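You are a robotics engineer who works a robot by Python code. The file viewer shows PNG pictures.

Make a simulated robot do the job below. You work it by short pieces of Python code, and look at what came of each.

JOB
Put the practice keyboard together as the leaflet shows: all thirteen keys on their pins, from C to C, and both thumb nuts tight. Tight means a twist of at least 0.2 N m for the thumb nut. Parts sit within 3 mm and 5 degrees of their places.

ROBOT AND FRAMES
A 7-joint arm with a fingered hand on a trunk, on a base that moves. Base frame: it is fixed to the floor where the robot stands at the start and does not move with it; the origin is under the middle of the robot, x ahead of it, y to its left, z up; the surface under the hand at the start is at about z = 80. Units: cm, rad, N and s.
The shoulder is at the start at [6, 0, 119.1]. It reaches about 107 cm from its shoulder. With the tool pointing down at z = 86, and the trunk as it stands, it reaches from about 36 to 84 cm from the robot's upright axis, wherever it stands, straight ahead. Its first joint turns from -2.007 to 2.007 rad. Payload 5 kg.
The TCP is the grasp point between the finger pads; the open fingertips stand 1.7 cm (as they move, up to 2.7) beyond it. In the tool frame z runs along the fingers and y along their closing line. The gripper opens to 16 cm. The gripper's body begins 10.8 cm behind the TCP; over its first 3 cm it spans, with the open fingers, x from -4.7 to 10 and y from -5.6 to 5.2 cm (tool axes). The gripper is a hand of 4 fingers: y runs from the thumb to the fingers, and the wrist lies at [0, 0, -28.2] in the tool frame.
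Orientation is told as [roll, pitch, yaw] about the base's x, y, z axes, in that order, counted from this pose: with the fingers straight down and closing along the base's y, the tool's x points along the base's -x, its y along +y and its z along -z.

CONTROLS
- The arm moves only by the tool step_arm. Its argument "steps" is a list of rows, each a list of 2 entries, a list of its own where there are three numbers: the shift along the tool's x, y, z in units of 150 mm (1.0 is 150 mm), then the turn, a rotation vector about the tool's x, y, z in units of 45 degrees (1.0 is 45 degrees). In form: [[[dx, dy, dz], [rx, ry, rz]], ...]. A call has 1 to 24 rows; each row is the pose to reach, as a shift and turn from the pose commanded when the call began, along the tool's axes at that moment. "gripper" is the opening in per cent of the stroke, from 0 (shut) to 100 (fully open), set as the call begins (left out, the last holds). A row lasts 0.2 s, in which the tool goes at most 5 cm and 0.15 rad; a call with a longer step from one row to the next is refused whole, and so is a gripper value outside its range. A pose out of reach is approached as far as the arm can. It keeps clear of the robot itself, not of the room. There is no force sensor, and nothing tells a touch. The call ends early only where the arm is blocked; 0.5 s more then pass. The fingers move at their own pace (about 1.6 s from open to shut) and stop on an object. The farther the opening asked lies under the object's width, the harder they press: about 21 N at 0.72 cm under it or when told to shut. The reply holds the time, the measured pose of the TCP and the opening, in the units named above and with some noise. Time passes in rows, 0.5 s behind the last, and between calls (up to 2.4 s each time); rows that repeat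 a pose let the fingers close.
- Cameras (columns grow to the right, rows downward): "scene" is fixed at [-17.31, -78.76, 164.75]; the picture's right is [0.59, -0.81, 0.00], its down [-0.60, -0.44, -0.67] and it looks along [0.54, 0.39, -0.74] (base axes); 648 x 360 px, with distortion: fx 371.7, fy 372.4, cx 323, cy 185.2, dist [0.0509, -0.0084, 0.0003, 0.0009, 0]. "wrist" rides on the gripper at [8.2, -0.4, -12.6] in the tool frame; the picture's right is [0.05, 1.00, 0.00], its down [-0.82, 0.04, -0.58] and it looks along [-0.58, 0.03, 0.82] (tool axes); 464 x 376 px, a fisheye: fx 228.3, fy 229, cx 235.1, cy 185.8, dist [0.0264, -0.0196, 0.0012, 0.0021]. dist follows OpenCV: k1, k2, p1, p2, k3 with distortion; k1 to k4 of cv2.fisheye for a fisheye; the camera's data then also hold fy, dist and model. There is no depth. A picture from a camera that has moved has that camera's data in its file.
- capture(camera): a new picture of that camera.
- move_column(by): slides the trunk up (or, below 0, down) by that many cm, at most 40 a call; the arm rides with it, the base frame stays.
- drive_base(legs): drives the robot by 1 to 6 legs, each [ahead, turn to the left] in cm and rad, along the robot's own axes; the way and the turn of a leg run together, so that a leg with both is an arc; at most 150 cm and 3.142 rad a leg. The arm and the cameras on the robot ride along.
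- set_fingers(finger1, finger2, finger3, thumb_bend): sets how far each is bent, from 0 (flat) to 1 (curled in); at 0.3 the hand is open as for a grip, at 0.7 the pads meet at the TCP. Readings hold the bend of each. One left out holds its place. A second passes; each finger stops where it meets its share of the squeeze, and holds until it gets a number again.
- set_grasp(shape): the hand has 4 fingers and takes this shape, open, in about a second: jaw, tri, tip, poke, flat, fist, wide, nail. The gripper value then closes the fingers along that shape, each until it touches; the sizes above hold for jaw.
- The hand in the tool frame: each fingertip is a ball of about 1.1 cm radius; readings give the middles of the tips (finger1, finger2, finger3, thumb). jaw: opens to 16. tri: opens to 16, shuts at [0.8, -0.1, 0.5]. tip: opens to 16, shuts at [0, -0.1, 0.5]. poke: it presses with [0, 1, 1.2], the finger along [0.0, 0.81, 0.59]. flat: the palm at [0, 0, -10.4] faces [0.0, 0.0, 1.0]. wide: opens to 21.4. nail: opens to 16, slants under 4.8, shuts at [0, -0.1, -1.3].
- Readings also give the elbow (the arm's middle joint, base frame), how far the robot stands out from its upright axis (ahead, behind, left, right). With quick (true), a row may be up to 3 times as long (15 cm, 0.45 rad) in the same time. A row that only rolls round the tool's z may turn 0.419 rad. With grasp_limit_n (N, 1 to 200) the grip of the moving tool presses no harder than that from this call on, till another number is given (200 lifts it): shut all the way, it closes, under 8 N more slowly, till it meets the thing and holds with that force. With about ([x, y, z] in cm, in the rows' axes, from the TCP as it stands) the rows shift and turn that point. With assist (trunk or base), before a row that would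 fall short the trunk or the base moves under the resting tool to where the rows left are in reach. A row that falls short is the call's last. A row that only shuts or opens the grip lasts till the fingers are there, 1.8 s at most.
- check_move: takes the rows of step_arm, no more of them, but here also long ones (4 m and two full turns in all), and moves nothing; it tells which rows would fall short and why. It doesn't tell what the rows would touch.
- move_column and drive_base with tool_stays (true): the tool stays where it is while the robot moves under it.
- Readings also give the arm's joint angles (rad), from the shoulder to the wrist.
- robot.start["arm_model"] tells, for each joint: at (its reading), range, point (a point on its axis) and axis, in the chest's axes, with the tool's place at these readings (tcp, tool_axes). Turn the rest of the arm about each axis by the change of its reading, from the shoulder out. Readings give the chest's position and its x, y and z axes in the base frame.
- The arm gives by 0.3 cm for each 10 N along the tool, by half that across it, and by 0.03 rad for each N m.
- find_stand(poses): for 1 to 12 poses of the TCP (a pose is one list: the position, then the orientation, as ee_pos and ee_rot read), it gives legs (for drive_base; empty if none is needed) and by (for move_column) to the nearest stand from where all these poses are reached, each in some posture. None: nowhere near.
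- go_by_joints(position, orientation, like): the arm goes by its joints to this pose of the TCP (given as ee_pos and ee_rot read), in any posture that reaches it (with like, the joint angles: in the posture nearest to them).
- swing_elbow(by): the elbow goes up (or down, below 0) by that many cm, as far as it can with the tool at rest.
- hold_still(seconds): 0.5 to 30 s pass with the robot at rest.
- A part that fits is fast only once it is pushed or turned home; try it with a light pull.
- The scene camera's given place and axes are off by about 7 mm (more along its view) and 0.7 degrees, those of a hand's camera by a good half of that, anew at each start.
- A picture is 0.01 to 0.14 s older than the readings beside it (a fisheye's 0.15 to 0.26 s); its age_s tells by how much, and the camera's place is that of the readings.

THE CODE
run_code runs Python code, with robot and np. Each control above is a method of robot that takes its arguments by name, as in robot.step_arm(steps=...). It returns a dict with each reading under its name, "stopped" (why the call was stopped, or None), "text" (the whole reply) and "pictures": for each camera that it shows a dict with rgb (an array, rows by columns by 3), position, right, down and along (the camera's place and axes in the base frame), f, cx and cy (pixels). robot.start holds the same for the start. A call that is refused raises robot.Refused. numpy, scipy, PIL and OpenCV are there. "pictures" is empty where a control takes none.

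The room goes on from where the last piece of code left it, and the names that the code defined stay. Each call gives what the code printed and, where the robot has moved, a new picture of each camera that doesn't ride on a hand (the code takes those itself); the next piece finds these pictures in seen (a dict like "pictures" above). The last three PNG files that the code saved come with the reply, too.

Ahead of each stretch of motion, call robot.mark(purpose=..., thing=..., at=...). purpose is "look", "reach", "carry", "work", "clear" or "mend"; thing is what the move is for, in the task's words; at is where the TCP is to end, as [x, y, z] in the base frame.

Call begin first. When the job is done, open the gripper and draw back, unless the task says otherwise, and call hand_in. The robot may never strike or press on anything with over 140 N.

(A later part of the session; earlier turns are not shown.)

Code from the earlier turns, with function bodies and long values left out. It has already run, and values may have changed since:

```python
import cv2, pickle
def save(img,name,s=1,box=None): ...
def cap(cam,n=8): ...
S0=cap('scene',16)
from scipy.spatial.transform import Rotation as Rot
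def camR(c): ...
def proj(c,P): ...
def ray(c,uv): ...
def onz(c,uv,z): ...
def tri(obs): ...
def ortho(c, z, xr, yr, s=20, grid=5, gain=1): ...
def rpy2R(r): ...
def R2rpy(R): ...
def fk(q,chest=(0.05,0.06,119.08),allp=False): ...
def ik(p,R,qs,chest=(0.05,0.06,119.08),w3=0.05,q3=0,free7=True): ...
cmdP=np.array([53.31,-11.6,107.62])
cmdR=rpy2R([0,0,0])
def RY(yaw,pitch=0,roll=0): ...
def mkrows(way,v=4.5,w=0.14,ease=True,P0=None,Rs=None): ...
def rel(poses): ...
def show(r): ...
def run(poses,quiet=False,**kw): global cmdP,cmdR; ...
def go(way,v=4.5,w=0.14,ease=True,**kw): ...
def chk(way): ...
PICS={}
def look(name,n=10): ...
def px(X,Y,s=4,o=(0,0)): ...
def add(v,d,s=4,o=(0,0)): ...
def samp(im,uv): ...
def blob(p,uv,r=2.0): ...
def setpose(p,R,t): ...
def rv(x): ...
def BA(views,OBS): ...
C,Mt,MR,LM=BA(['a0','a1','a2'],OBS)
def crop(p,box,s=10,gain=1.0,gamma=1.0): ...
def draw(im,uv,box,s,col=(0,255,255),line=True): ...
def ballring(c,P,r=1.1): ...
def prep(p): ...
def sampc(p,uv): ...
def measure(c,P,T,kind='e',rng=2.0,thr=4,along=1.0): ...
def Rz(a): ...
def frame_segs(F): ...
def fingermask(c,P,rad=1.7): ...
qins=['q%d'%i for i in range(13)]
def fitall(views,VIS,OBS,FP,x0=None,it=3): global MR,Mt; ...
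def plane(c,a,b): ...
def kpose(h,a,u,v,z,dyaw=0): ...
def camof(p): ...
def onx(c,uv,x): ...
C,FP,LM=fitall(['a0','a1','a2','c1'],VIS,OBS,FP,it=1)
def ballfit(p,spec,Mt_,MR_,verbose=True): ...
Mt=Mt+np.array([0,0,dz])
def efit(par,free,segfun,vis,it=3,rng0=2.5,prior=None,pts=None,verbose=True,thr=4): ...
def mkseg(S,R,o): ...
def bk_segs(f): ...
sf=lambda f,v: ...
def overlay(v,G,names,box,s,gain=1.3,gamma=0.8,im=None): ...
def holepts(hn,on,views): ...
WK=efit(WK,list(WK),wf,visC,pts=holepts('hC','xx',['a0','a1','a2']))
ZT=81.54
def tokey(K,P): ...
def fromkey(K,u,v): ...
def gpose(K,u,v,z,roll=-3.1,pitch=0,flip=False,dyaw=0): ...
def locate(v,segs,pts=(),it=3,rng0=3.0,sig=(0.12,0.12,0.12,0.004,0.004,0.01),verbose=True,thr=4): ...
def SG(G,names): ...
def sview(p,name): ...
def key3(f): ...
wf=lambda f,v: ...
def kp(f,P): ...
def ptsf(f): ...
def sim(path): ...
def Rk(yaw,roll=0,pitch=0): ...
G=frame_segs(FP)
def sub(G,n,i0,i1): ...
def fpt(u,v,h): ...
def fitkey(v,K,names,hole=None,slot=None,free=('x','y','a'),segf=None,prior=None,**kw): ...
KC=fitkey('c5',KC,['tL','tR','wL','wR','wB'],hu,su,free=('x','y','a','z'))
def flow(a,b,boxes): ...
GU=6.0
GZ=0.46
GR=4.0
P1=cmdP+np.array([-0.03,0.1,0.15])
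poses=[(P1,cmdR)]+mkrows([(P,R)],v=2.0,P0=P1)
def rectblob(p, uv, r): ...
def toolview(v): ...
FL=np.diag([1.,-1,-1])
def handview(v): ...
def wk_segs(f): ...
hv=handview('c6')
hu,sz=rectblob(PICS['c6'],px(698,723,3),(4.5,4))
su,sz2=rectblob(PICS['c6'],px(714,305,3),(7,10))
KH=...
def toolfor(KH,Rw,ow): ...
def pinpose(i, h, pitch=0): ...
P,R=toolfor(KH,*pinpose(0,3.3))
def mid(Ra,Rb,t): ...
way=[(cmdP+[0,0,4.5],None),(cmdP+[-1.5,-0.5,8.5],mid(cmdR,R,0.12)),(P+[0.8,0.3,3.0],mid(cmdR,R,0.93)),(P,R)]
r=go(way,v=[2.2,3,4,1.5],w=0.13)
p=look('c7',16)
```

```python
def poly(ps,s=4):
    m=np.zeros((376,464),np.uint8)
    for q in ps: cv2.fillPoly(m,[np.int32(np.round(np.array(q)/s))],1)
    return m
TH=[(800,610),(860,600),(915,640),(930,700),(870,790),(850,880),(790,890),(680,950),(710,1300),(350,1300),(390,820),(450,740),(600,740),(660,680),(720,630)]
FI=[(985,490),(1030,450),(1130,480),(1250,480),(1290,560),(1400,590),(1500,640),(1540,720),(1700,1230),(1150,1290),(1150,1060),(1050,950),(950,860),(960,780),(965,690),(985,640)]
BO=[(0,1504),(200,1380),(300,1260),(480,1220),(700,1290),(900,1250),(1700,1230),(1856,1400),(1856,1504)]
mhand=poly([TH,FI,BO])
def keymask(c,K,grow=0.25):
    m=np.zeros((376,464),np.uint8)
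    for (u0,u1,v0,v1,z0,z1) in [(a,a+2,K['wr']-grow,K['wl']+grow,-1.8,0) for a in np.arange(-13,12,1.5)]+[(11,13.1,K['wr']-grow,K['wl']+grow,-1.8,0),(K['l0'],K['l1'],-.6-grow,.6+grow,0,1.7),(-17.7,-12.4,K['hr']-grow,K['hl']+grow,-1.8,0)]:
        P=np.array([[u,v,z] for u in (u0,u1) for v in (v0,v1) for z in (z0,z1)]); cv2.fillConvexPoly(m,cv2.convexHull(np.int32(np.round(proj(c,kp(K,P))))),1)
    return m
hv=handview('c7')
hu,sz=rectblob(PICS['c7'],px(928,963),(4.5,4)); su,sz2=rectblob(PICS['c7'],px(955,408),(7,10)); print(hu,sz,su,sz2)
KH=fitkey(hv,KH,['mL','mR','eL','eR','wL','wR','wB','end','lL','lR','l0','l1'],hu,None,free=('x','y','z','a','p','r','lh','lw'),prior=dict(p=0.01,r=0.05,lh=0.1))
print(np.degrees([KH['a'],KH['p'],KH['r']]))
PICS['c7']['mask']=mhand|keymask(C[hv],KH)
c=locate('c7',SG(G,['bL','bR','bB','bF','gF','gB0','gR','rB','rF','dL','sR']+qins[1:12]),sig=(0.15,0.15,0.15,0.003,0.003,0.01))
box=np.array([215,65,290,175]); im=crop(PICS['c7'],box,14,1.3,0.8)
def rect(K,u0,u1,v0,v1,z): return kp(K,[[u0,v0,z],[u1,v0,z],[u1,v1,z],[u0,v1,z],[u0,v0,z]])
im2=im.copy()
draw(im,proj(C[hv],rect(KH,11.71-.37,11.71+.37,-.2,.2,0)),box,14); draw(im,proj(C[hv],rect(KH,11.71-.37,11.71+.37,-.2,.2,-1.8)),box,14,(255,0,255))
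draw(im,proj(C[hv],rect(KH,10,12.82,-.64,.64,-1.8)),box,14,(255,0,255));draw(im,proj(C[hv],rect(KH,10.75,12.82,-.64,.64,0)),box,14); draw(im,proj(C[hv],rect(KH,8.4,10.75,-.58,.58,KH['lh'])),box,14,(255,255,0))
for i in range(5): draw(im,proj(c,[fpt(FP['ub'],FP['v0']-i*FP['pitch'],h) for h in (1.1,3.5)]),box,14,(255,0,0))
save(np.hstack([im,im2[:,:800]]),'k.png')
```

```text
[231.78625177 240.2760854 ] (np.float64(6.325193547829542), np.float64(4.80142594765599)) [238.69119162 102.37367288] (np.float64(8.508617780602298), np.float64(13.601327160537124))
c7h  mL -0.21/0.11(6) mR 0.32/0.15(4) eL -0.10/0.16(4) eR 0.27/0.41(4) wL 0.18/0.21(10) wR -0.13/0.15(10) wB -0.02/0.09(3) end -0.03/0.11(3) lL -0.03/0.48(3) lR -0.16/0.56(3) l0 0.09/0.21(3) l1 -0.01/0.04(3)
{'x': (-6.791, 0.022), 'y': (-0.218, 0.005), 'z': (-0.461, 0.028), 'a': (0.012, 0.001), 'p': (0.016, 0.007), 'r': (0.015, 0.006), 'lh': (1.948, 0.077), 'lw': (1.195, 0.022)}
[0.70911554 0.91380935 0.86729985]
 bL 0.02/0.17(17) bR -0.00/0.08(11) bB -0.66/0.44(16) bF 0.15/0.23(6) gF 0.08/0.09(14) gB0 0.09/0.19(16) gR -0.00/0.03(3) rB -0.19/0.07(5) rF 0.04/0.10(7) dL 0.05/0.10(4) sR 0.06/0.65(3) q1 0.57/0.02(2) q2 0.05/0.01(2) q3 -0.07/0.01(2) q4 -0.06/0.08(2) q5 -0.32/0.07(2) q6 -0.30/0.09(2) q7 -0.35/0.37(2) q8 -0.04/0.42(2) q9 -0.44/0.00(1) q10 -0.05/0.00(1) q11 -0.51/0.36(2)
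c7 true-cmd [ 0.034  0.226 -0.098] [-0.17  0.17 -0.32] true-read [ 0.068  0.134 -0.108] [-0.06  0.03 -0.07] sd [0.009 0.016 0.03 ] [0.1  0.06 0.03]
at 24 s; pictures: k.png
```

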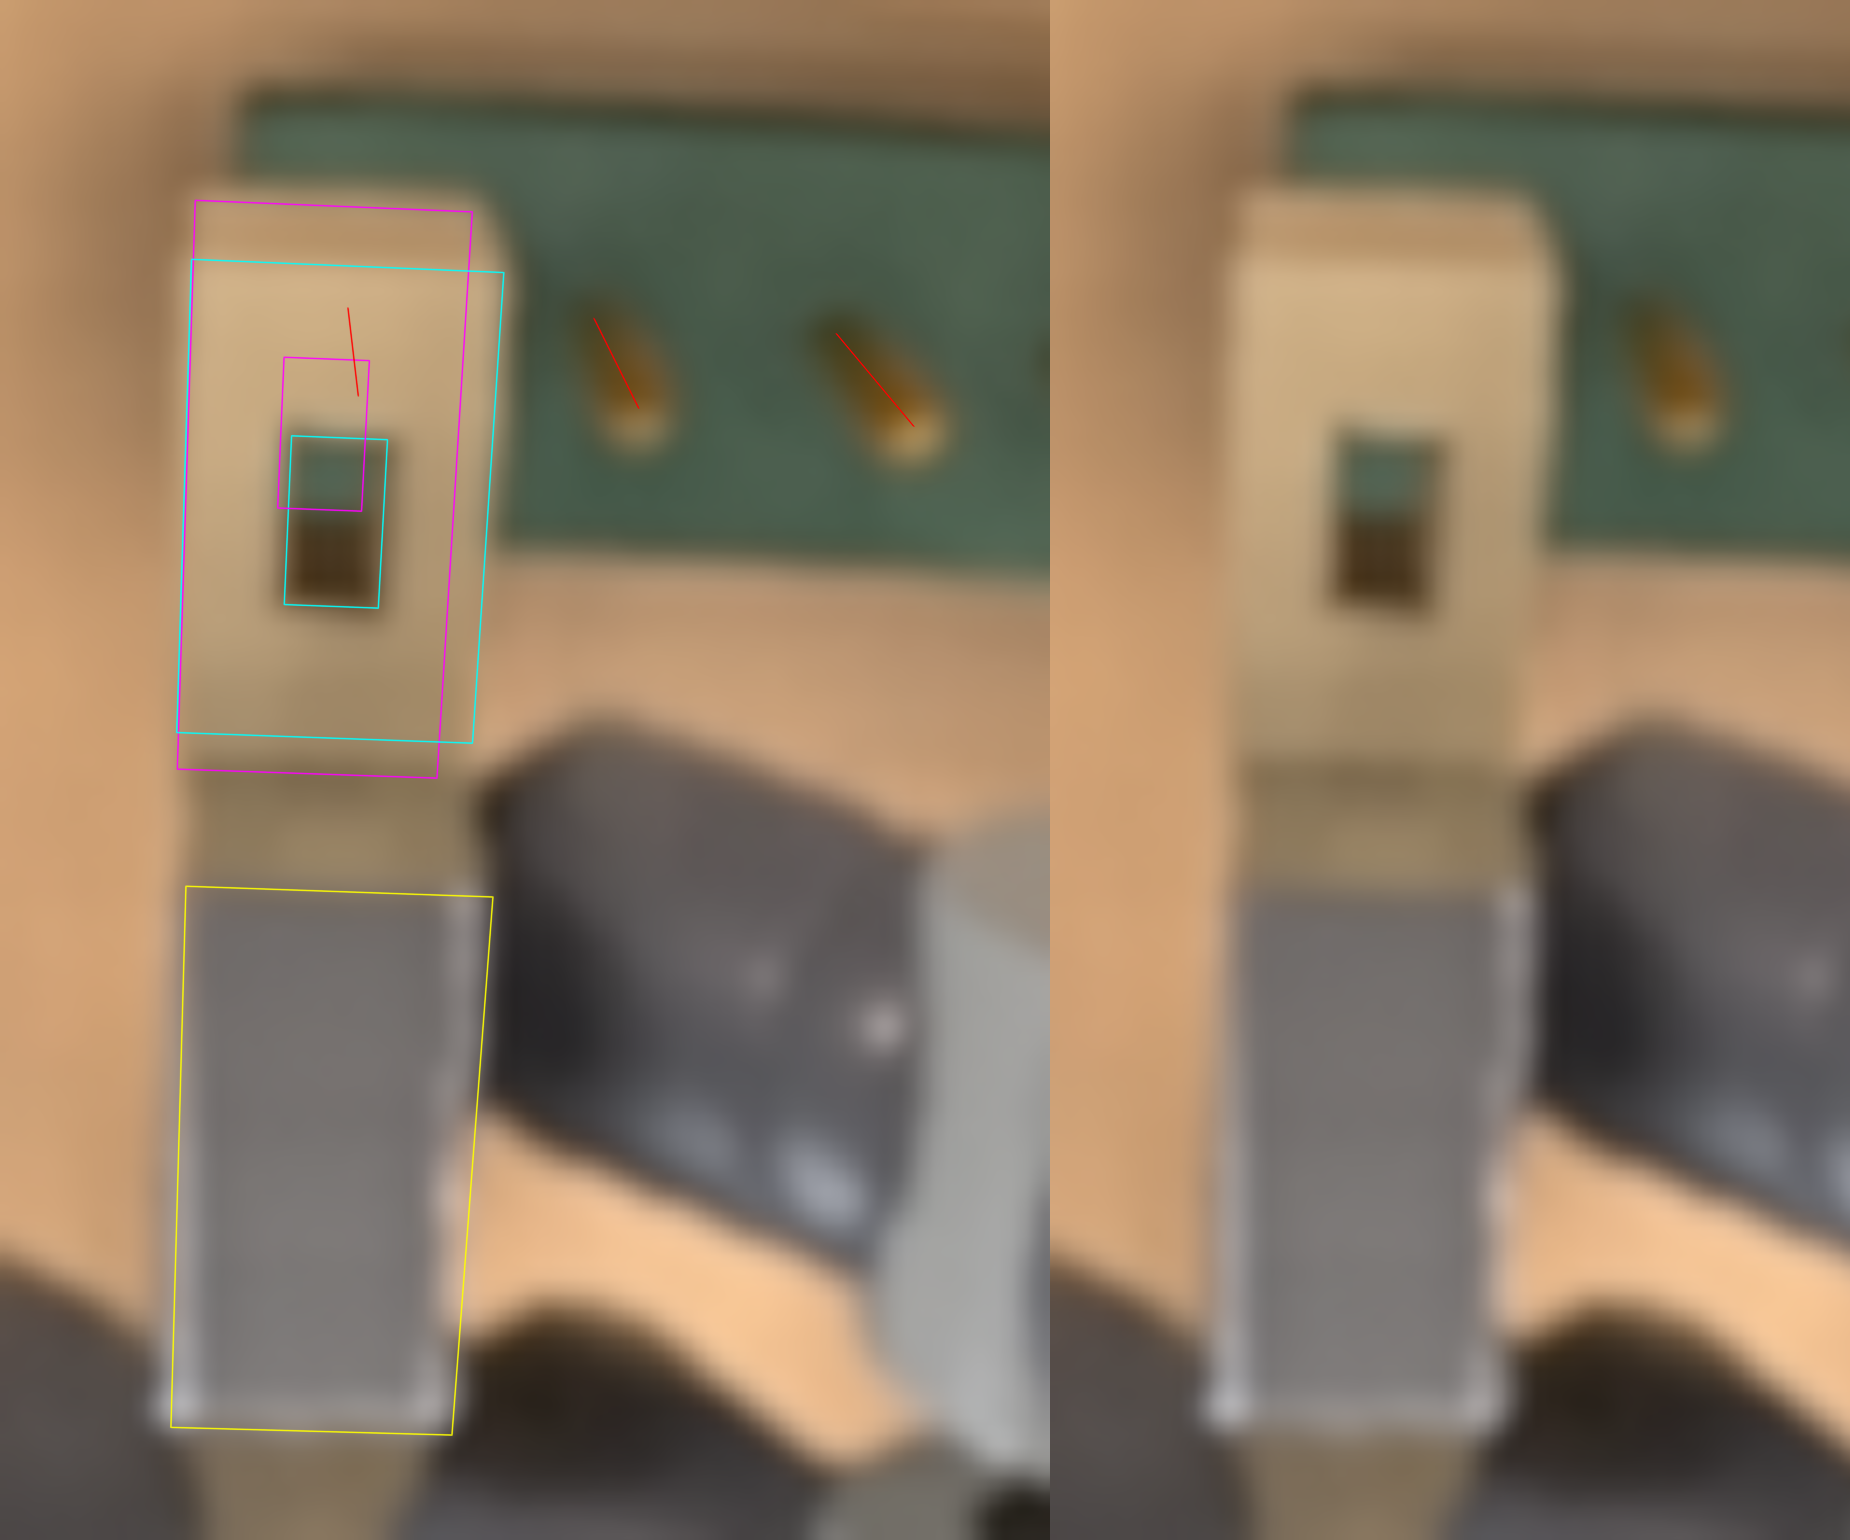

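```python
UB=-0.04
def pinpose(i,h,pitch=0):
    Rw=Rz(FP['a'])@rv([0,np.radians(pitch),0]); return Rw,fpt(UB,FP['v0']-i*FP['pitch'],1.09+h)+Rw@np.array([0,0,1.8])
def keyworld(c,KH):
    Rh,oh=key3(KH); Rt=c['tR']@FL; return Rt@Rh,c['tP']+Rt@oh
def report(c,KH,i):
    Rw,ow=keyworld(c,KH); Rf=Rz(FP['a'])
    a=Rf.T@(ow+Rw@[0,0,-1.8]-fpt(UB,FP['v0']-i*FP['pitch'],1.09)); b=Rf.T@(ow+Rw@[11.71,0,-1.8]-fpt(UB+11.71,FP['v0']-i*FP['pitch'],1.09))
    print('hole-pin',np.round(a,3),'slot-pin',np.round(b,3),'rpy',np.round(np.degrees(Rot.from_matrix(Rf.T@Rw).as_rotvec()),2)); return a,b
def corrected(v,KH,Rw,ow):
    c=C[v]; p=PICS[v]; P,R=toolfor(KH,Rw,ow); return p['cP']+(P-c['tP']),R@c['tR'].T@p['cR']
KH.update(lh=1.65,l1=10.68,l0=8.32,wl=.66,wr=-.66)
ek=['mL','mR','eL','eR','wL','wR','wB','end','lL','lR','l0','l1','end0']
KH=fitkey(hv,KH,ek,hu,su+[0,-0.5],free=('x','y','z','a','p','r'),prior=dict(p=0.02,r=0.05))
report(c,KH,0)
P1,R1=corrected('c7',KH,*pinpose(0,2.9)); P2,R2=corrected('c7',KH,*pinpose(0,1.7)); print(P1-cmdP,P2-cmdP,np.degrees(Rot.from_matrix(R1@cmdR.T).as_rotvec()))
```

```text
c7h  mL -0.15/0.11(6) mR 0.26/0.17(4) eL -0.09/0.15(4) eR 0.23/0.16(3) wL 0.24/0.22(10) wR -0.21/0.16(10) wB 0.08/0.06(3) end 0.29/0.11(3) lL -0.07/0.70(4) lR -0.09/0.59(3) l0 0.27/0.19(3) l1 -0.20/0.02(3) end0 -0.27/0.05(3)
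{'x': (-6.728, 0.014), 'y': (-0.218, 0.005), 'z': (-0.388, 0.021), 'a': (0.012, 0.001), 'p': (0.001, 0.002), 'r': (0.027, 0.009)}
hole-pin [0.057 0.338 3.178] slot-pin [0.056 0.196 3.195] rpy [ 1.51 -0.09 -0.69]
[-0.05198656 -0.19981602 -0.2912646 ] [-0.05198656 -0.19981602 -1.4912646 ] [-1.5063706   0.07564493  0.69355845]
at 24 s; pictures: none, as the robot has not moved
```

```python
KH['r']=0.018
KH=fitkey(hv,KH,ek,hu,su+[0,-0.5],free=('x','y','z','a','p'),prior=dict(p=0.02),verbose=False)
P1,R1=corrected('c7',KH,*pinpose(0,2.65))
r=go([(P1,R1)],v=0.6)
def holeuv(v,KH,hv):
    hu,_=rectblob(PICS[v],proj(C[hv],kp(KH,[0,0,0])),(4.5,4)); return hu
def slotuv(v,KH,hv):
    # slot centre from its four top edges
    return None
def wk_segs2(f):
    S=wk_segs(f)
    return S+[('sL',(11.45,.205,0),(11.97,.205,0),'e',3),('sR',(11.45,-.205,0),(11.97,-.205,0),'e',3),('s0',(11.33,-.08,0),(11.33,.08,0),'e',2),('s1',(12.09,-.08,0),(12.09,.08,0),'e',2)]
wf=lambda f,v: mkseg(wk_segs2(f),*key3(f))
ek=['mL','mR','eL','eR','wL','wR','wB','end','l0','l1','end0','sL','sR','s0','s1']
FR=['bL','bR','bF','gF','gB0','gR','rB','rF','dL','sR']
def inhand(v,KH,names,free=('x','y','z','a','p'),verbose=False,**kw):
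    hv=handview(v); m=PICS[v].pop('mask',None); C[hv].pop('mask',None); hu=holeuv(v,KH,hv)
    K=fitkey(hv,KH,names,hu,None,free=free,prior=dict(p=0.02,r=0.02,z=0.15),verbose=verbose,**kw)
    print('in hand',{k:round(float(K[k]),3) for k in 'xyz'},np.round(np.degrees([K['r'],K['p'],K['a']]),2))
    PICS[v]['mask']=mhand|keymask(C[hv],K); return K
p=look('c8',16)
KH=inhand('c8',KH,ek,verbose=True,rng0=1.8)
c=locate('c8',SG(G,FR+qins[1:12]),sig=(0.15,0.15,0.15,0.003,0.003,0.01)); report(c,KH,0)
def slotpic(v,KH,i,box=(205,65,290,175),s=12):
    box=np.array(box); hv=v+'h'; im=crop(PICS[v],box,s,1.3,0.8); im2=im.copy()
    draw(im,proj(C[hv],rect(KH,11.71-.37,11.71+.37,-.2,.2,0)),box,s); draw(im,proj(C[hv],rect(KH,11.71-.37,11.71+.37,-.2,.2,-1.8)),box,s,(255,0,255))
    draw(im,proj(C[hv],rect(KH,11,12.82,-.64,.64,-1.8)),box,s,(255,0,255));draw(im,proj(C[hv],rect(KH,KH['l1'],12.82,-.64,.64,0)),box,s); draw(im,proj(C[hv],rect(KH,KH['l0'],KH['l1'],-.58,.58,KH['lh'])),box,s,(255,255,0))
    for j in range(max(0,i-1),min(13,i+3)): draw(im,proj(C[v],[fpt(FP['ub'],FP['v0']-j*FP['pitch'],h) for h in (1.1,3.5)]),box,s,(255,0,0))
    return np.hstack([im,im2])
save(slotpic('c8',KH,0,(215,65,280,175),13),'k.png')
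```

```text
t 24.2 pos [51.89, -7.56, 87.61] rot [ 6.9000e-01  1.7000e-01 -1.7979e+02] open 0.74 stop None | err [0.01 0.05 0.06] [ 0.17  0.04 -0.02] q [-0.302, 0.67, -0.534, 2.075, 0.459, 0.641, 0.721]
c8h  mL -0.17/0.14(5) mR 0.28/0.22(4) eL -0.16/0.17(4) eR 0.24/0.42(5) wL 0.24/0.19(10) wR -0.21/0.16(10) wB 0.09/0.10(3) end 0.27/0.12(3) l0 0.22/0.14(3) l1 -0.20/0.06(3) end0 -0.26/0.06(3) sL 0.18/0.14(3) sR -0.29/0.32(3) s0 -0.09/0.13(2) s1 0.16/0.04(2)
{'x': (-6.726, 0.013), 'y': (-0.214, 0.005), 'z': (-0.386, 0.02), 'a': (0.013, 0.001), 'p': (0.0, 0.002)}
in hand {'x': -6.726, 'y': -0.214, 'z': -0.386} [1.03 0.03 0.73]
 bL 0.03/0.12(17) bR -0.04/0.05(11) bF 0.18/0.10(5) gF -0.04/0.15(14) gB0 -0.06/0.20(16) gR -0.09/0.03(3) rB -0.21/0.10(5) rF -0.02/0.08(7) dL -0.03/0.35(4) sR -0.14/0.12(3) q1 0.42/0.09(2) q2 -0.04/0.10(2) q3 0.07/0.03(2) q4 -0.12/0.08(2) q5 -0.11/0.07(2) q6 -0.03/0.05(2) q7 -0.20/0.35(2) q8 0.05/0.57(2) q9 -0.24/0.00(1) q10 -0.24/0.00(1) q11 -0.46/0.42(2)
c8 true-cmd [ 0.01  0.25 -0.05] [ 0.18  0.08 -0.04] true-read [-0.032  0.187 -0.096] [ 0.    0.04 -0.02] sd [0.008 0.015 0.028] [0.09 0.06 0.03]
hole-pin [-0.019  0.01   2.687] slot-pin [-0.019  0.072  2.707] rpy [ 0.35 -0.09  0.31]
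at 24 s; pictures: scene, k.png
```

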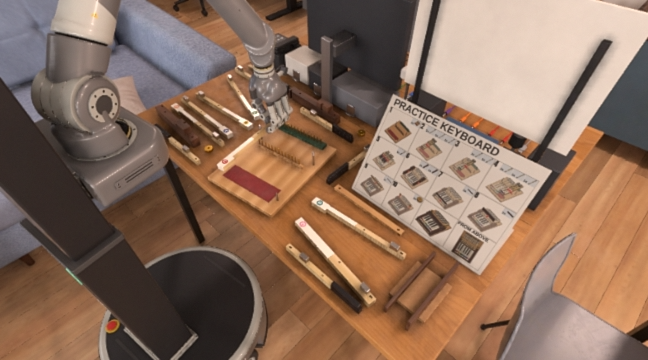

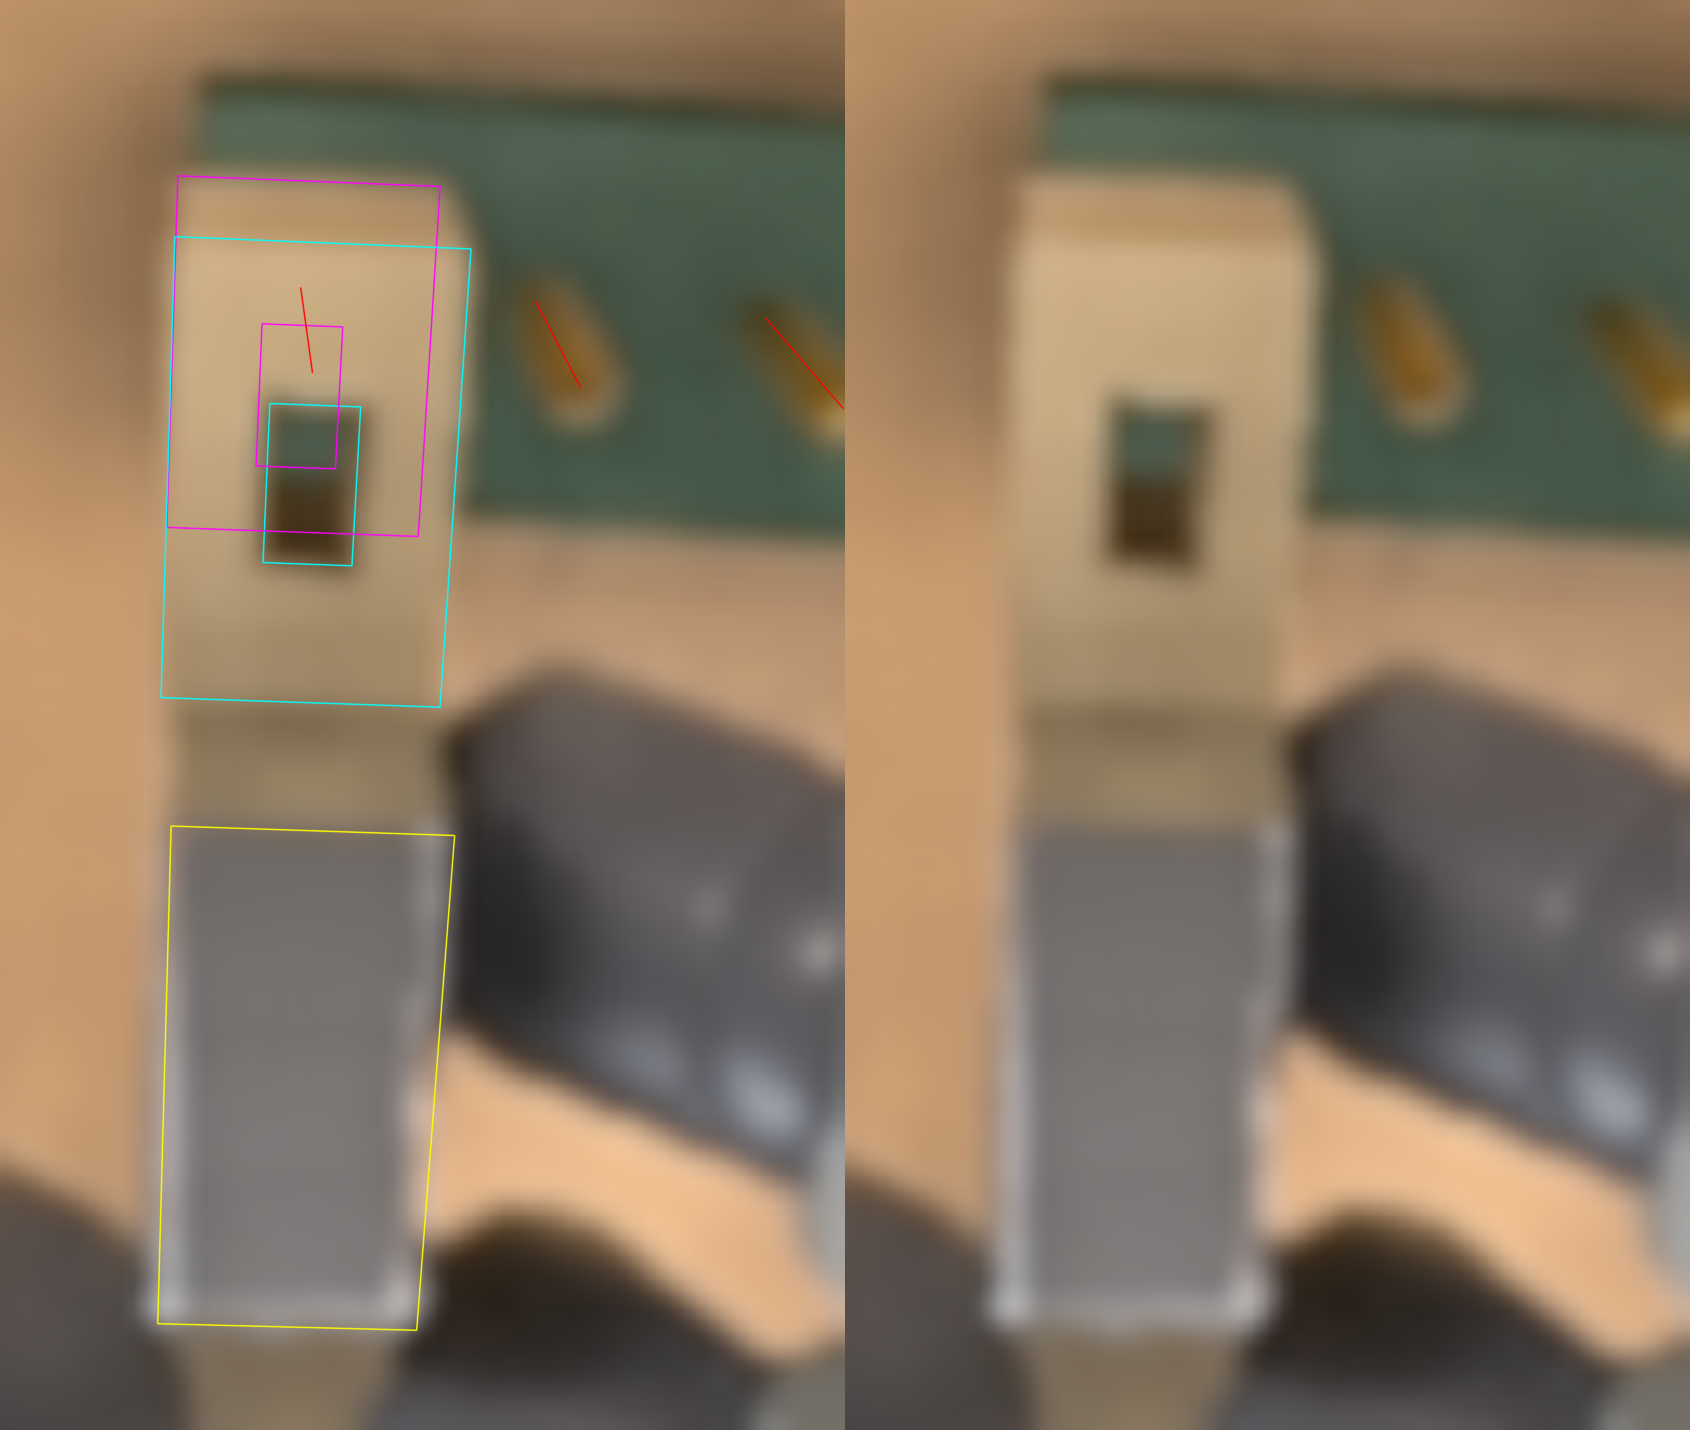

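```python
P1,R1=corrected('c8',KH,*pinpose(0,2.5)); P2,R2=corrected('c8',KH,*pinpose(0,1.5))
r=run([(P1,R1),((P1+P2)/2,R1),(P2,R2)])
p=look('c9',12)
KH=inhand('c9',KH,ek[:-4],verbose=True,rng0=2.5)
c=locate('c9',SG(G,FR+qins[1:12]),sig=(0.15,0.15,0.15,0.003,0.003,0.01)); report(c,KH,0)
save(slotpic('c9',KH,0,(215,65,280,175),13),'k.png')
```

```text
t 25.3 pos [51.97, -7.53, 86.38] rot [1.4300e+00 1.1000e-01 1.7968e+02] open 0.74 stop None | err [0.07 0.12 0.03] [-0.22  0.01 -0.25] q [-0.3, 0.7, -0.524, 2.072, 0.483, 0.611, 0.733]
c9h  mL -0.03/0.07(6) mR 0.41/0.08(3) eL -0.13/0.14(4) eR 0.10/0.12(4) wL 0.16/0.16(10) wR -0.21/0.16(10) wB 0.11/0.09(3) end 0.29/0.09(3) l0 0.22/0.22(3) l1 -0.16/0.11(3) end0 -0.24/0.08(3)
{'x': (-6.723, 0.014), 'y': (-0.228, 0.005), 'z': (-0.384, 0.022), 'a': (0.014, 0.001), 'p': (0.0, 0.002)}
in hand {'x': -6.723, 'y': -0.228, 'z': -0.384} [1.03 0.02 0.8 ]
 bL 0.03/0.11(18) bR -0.03/0.09(11) bF 0.11/0.16(6) gF -0.09/0.17(14) gB0 -0.03/0.23(16) gR -0.17/0.02(3) rB -0.28/0.04(5) rF 0.03/0.05(6) dL -0.04/0.26(4) sR -0.41/0.29(2) q1 0.46/0.46(2) q2 0.50/0.20(2) q3 -0.19/0.02(2) q4 -0.08/0.13(2) q5 -0.34/0.12(2) q6 -0.20/0.26(2) q7 -0.13/0.38(2) q8 0.09/0.57(2) q9 -0.17/0.00(1) q10 0.02/0.00(1) q11 -0.44/0.46(2)
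c9 true-cmd [ 0.088  0.234 -0.07 ] [-0.17  0.07 -0.25] true-read [ 0.013  0.176 -0.007] [ 0.06  0.06 -0.  ] sd [0.007 0.014 0.028] [0.09 0.06 0.04]
hole-pin [ 0.08  -0.021  1.483] slot-pin [ 0.08  -0.049  1.486] rpy [-0.35 -0.01 -0.14]
at 25 s; pictures: scene, k.png
```

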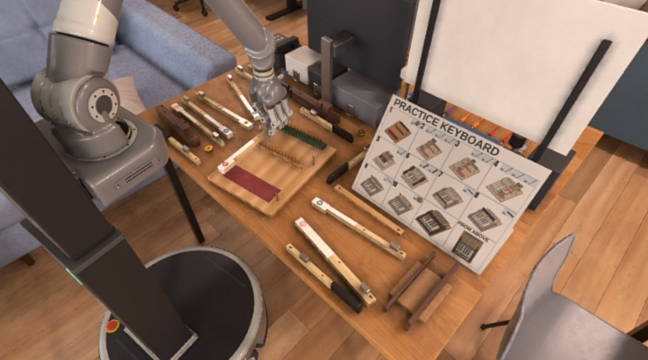

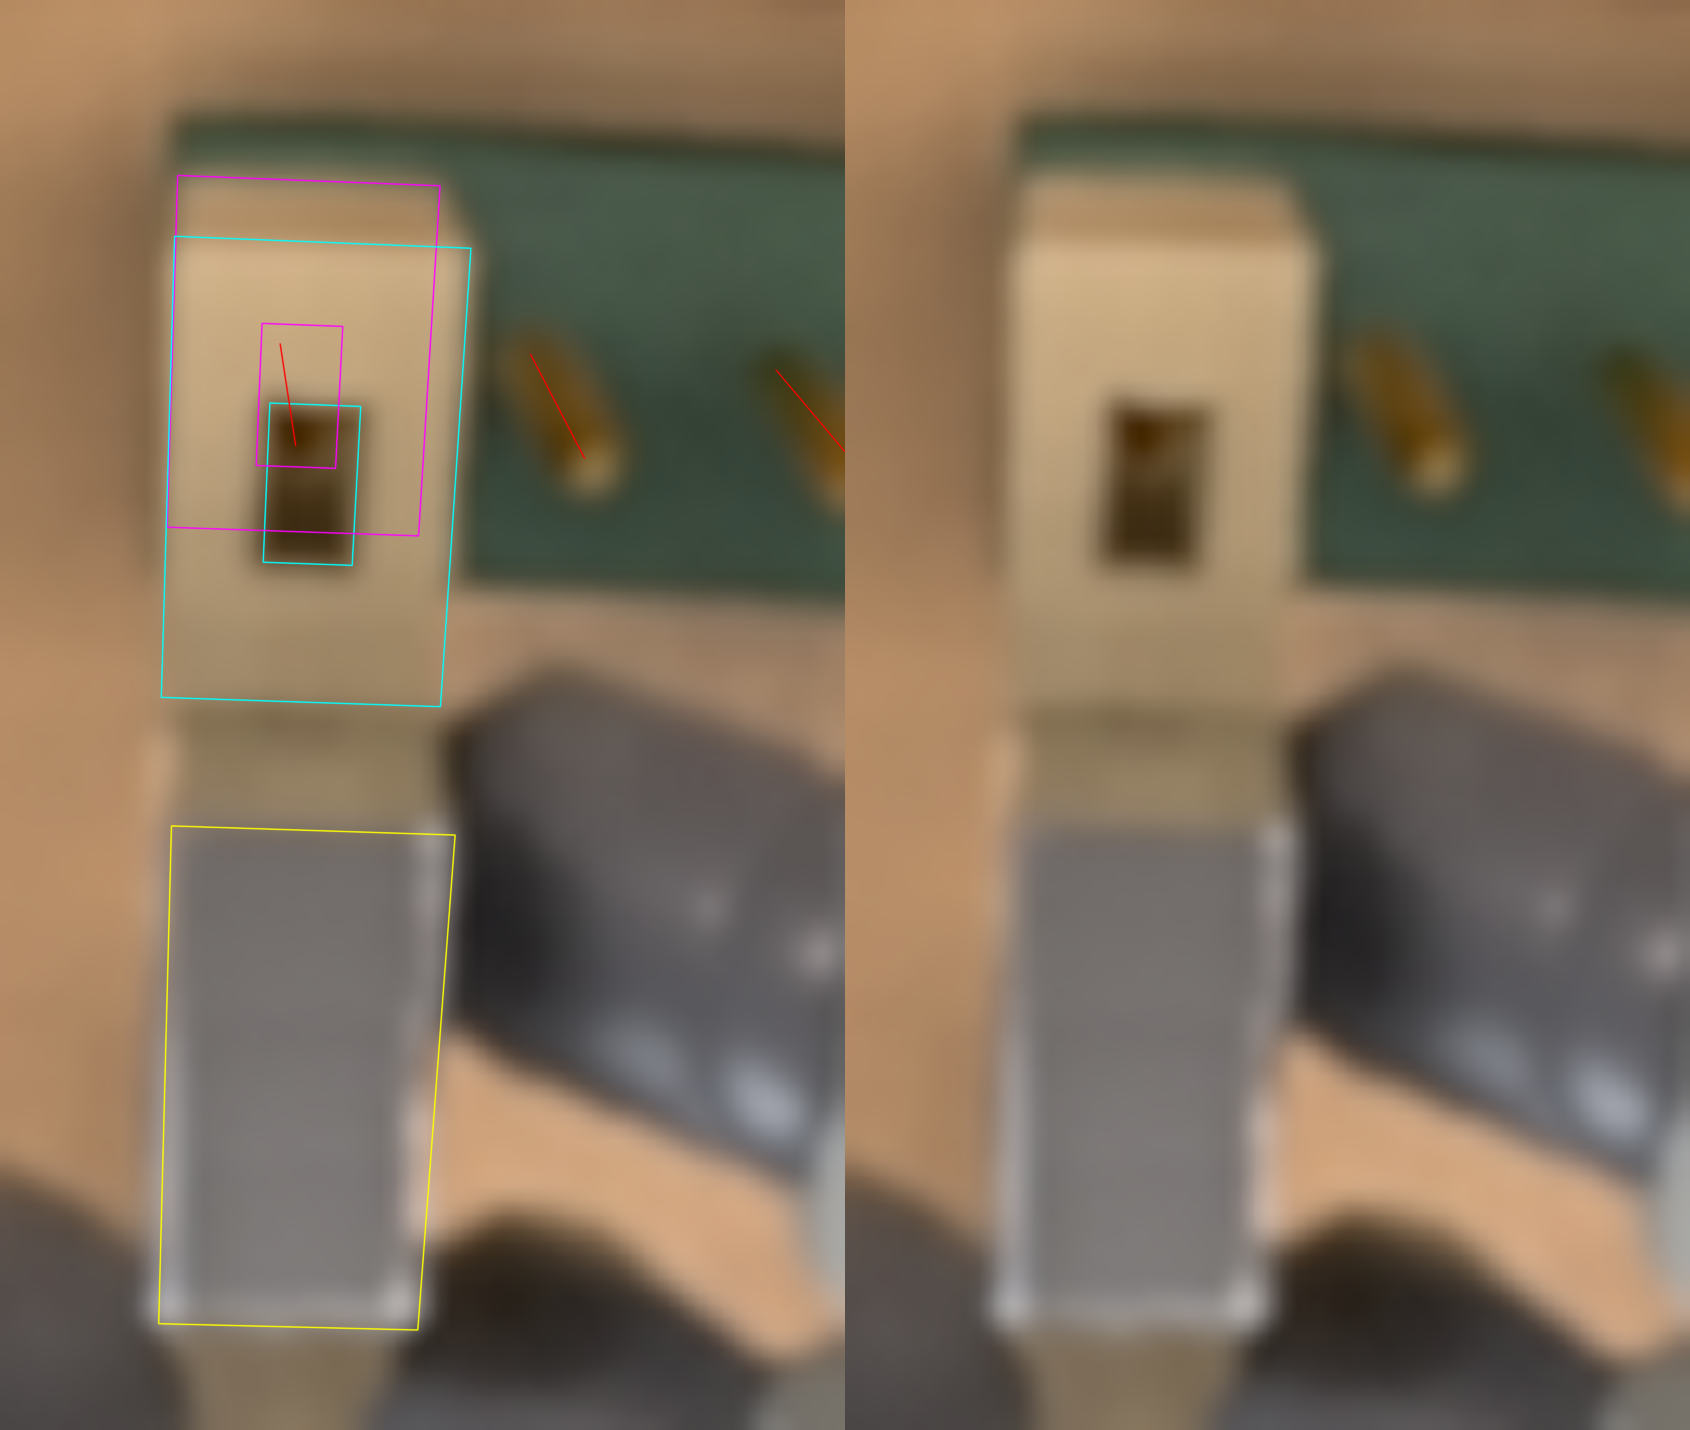

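```python
P1=cmdP+np.array([-0.05,0.03,-0.7]); P2=cmdP+np.array([-0.05,0.03,-1.35])
r=run([(P1,cmdR),(P2,cmdR)])
robot.mark(purpose='clear',thing='key C (low)',at=list(map(float,cmdP+[0,0,5])))
r=run([(cmdP,cmdR),(cmdP+[0,0,0.3],cmdR),(cmdP+[0,0,2],cmdR),(cmdP+[0,0.2,4],cmdR),(cmdP+[0,0.5,5],cmdR)],gripper=14)
p=look('c10',16); save(p['rgb'],'w.png',4)
```

```text
t 26.0 pos [51.87, -7.58, 85.1] rot [1.3800e+00 6.0000e-02 1.7985e+02] open 0.74 stop None | err [0.02 0.04 0.1 ] [-0.17  0.07 -0.08] q [-0.293, 0.723, -0.515, 2.07, 0.52, 0.59, 0.712]
t 28.2 pos [51.8, -7.1, 90.08] rot [1.3800e+00 1.7000e-01 1.7985e+02] open 2.06 stop None | err [-0.05  0.02  0.08] [-0.17 -0.05 -0.08] q [-0.379, 0.625, -0.604, 2.084, 0.407, 0.693, 0.766]
at 28 s; pictures: scene, w.png
```

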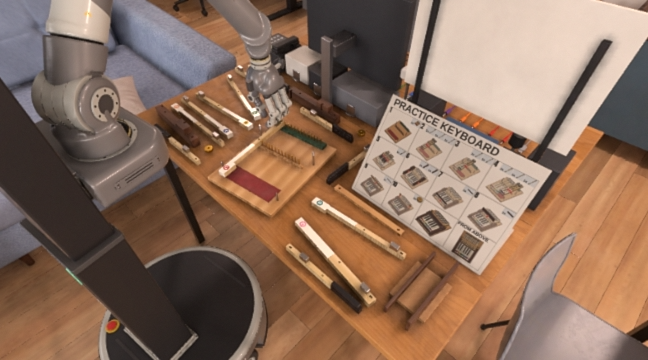

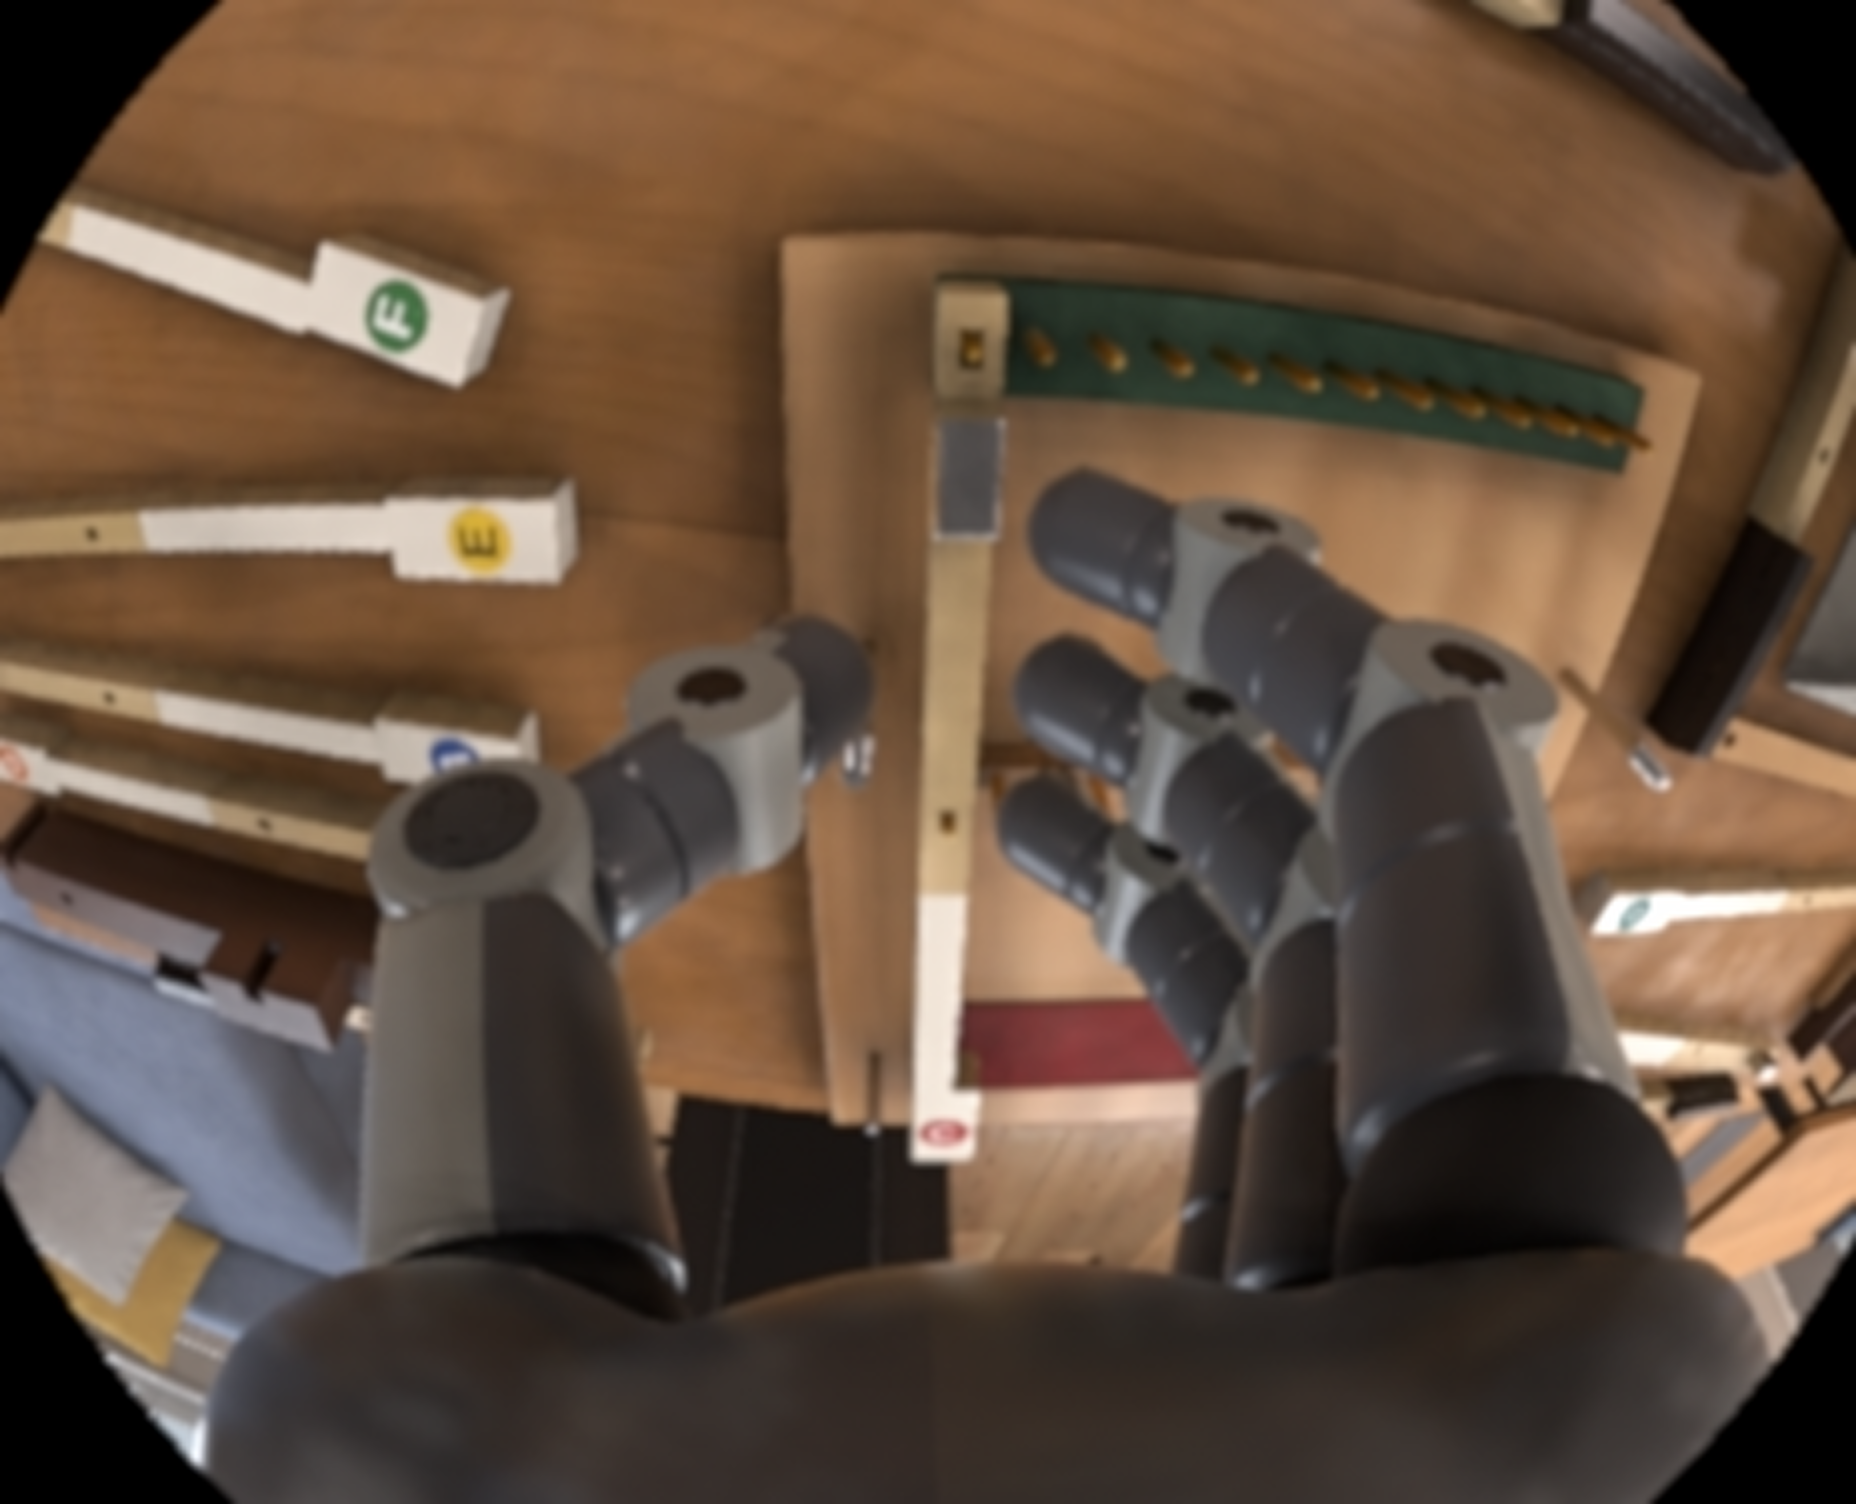

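```python
TH2=[(750,630),(810,600),(865,630),(885,700),(825,790),(810,880),(750,890),(640,960),(700,1300),(340,1300),(355,830),(410,750),(570,750),(620,670),(680,630)]
FI2=[(1015,510),(1080,450),(1180,485),(1300,490),(1335,570),(1450,600),(1545,650),(1580,730),(1700,1230),(1165,1290),(1180,1070),(1090,950),(985,860),(995,780),(1000,690),(1030,630)]
mhand2=poly([TH2,FI2,BO])
def seated(i,K0):
    K=dict(K0); Rw,ow=pinpose(i,0); K.update(x=ow[0],y=ow[1],z=ow[2],a=FP['a'],p=0,r=0); return K
WK.update(lh=1.65,l1=10.68,l0=8.32,wl=.67,wr=-.67)
KS=seated(0,WK); c0=camof(PICS['c10']); PICS['c10']['mask']=mhand2|keymask(c0,KS,0.4)
c=locate('c10',SG(G,FR+qins[1:12]),sig=(0.15,0.15,0.15,0.003,0.003,0.01)); c['mask']=mhand2
KS=fitkey('c10',KS,['tL','tR','wL','wR','hL','hR','F','wB','end','l0','l1','eL','eR'],free=('x','y','z','a','p'))
K0=seated(0,WK); print([round(KS[k]-K0[k],3) for k in 'xyzap'])
# cheek W2 and keys on the left
def wkey(h,a,hl,hr):
    K=dict(WK); K.update(x=h[0],y=h[1],z=ZT,a=a,p=0,r=0,hl=hl,hr=hr); return K
Wp=1.374*12/7
def head(j,i): 
    v=FP['v0']-i*FP['pitch']; top=FP['v0']+FP['pitch']/2-j*Wp; return top-v+0.0,top-Wp-v
HEADS={n:head(j,i) for j,(n,i) in enumerate(zip(['C','D','E','F','G','A','B','C2'],[0,2,4,5,7,9,11,12]))}; print(HEADS)
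PINI=dict(zip(['C','D','E','F','G','A','B','C2'],[0,2,4,5,7,9,11,12]))
KEY={}
for n in 'DAE':
    h=LM['h'+n]; t=LM['t'+n]; hm=sum(HEADS[n])/2; a=np.arctan2(*(h-t)[1::-1])+hm/15.2
    K=wkey(h,a,*HEADS[n]); names=['tL','tR','wL','wR','hL','hR','wB','F']
    KEY[n]=efit(K,['x','y','a'],wf,{'a0':names,'S':['wL','wR','hL','hR','wB']},pts=holepts('h'+n,'xx',['a0','a2']))
    print(n,np.degrees(KEY[n]['a']))
save(crop(PICS['c10'],(0,150,130,280),10,1.5,0.7),'k.png'); save(crop(PICS['a0'],(320,0,464,110),10,1.5,0.7),'k2.png'); save(crop(S0,(150,95,230,170),16,1.3,0.7),'k3.png')
```

```text
bL 0.07/0.13(17) bR -0.03/0.07(9) bF 0.21/0.15(7) gF -0.03/0.12(14) gB0 -0.12/0.22(14) gR -0.07/0.02(4) rB -0.45/0.03(4) rF -0.04/0.09(7) dL 0.11/0.02(4) sR 0.43/0.49(3) q1 0.74/0.04(2) q2 0.21/0.04(2) q3 0.02/0.08(2) q4 -0.03/0.07(2) q5 -0.30/0.08(2) q6 -0.31/0.01(2) q7 -0.21/0.15(2) q8 -0.21/0.25(2) q9 -0.33/0.00(1) q10 -0.57/0.31(2) q11 -0.62/0.52(2)
c10 true-cmd [ 0.068  0.215 -0.318] [-0.19 -0.01 -0.32] true-read [ 0.091  0.168 -0.366] [-0.02  0.04 -0.24] sd [0.011 0.021 0.035] [0.11 0.06 0.04]
c10  tL 0.07/0.13(12) tR 0.03/0.17(12) wL 0.04/0.10(10) wR -0.22/0.21(10) hL 0.06/0.33(5) hR 0.01/0.12(5) F -0.15/0.15(4) wB 0.26/0.03(3) end 0.23/0.06(3) l0 -0.92/0.07(3) l1 0.20/0.44(2) eL 0.28/0.16(5) eR -0.36/0.18(5)
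{'x': (45.201, 0.024), 'y': (-7.627, 0.006), 'z': (84.4, 0.055), 'a': (0.01, 0.001), 'p': (0.011, 0.003)}
[np.float64(0.018), np.float64(-0.023), np.float64(-0.016), np.float64(-0.0), np.float64(0.011)]
{'C': (np.float64(0.6870007562900238), np.float64(-1.668427815138548)), 'D': (np.float64(1.079575210021547), np.float64(-1.2758533614070249)), 'E': (np.float64(1.472149663753072), np.float64(-0.8832789076754994)), 'F': (np.float64(0.49072260490454855), np.float64(-1.8647059665240229)), 'G': (np.float64(0.8832970586360727), np.float64(-1.4721315127924988)), 'A': (np.float64(1.2758715123675959), np.float64(-1.079557059060976)), 'B': (np.float64(1.6684459660991209), np.float64(-0.686982605329451)), 'C2': (np.float64(0.6870189072505983), np.float64(-1.6684096641779735))}
a0  tL 0.36/0.16(12) tR -0.32/0.17(12) wL 0.42/0.07(10) wR -0.26/0.11(10) hL 0.32/0.15(5) hR -0.12/0.10(5) wB 0.03/0.09(3) F 0.20/0.01(4)
S  wL 0.02/0.04(10) wR -0.21/0.07(10) hL 0.01/0.06(5) hR -0.20/0.06(5) wB -0.35/0.02(2)
{'x': (41.247, 0.013), 'y': (16.78, 0.025), 'a': (-1.714, 0.002)}
D -98.18725823629474
a0  tL 0.21/0.05(12) tR -0.27/0.10(12) wL 0.32/0.05(10) wR -0.32/0.06(10) hL 0.16/0.08(5) hR -0.32/0.12(5) wB -0.08/0.06(3) F 0.10/0.12(4)
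S  wL 0.12/0.10(10) wR -0.01/0.05(10) hL 0.23/0.12(5) hR -0.13/0.20(5) wB -0.28/0.01(3)
{'x': (46.659, 0.014), 'y': (22.457, 0.021), 'a': (1.424, 0.001)}
A 81.59685891594543
a0  tL 0.43/0.22(12) tR -0.23/0.08(12) wL 0.48/0.14(10) wR -0.32/0.06(10) hL 0.31/0.11(5) hR -0.33/0.08(5) wB -0.09/0.04(3) F 0.15/0.00(1)
S  wL 0.15/0.07(10) wR -0.14/0.06(10) hL 0.22/0.08(5) hR -0.19/0.11(5) wB -0.16/0.06(3)
{'x': (52.863, 0.015), 'y': (20.072, 0.026), 'a': (1.504, 0.002)}
E 86.19951312680266
at 28 s; pictures: k.png, k2.png, k3.png
```

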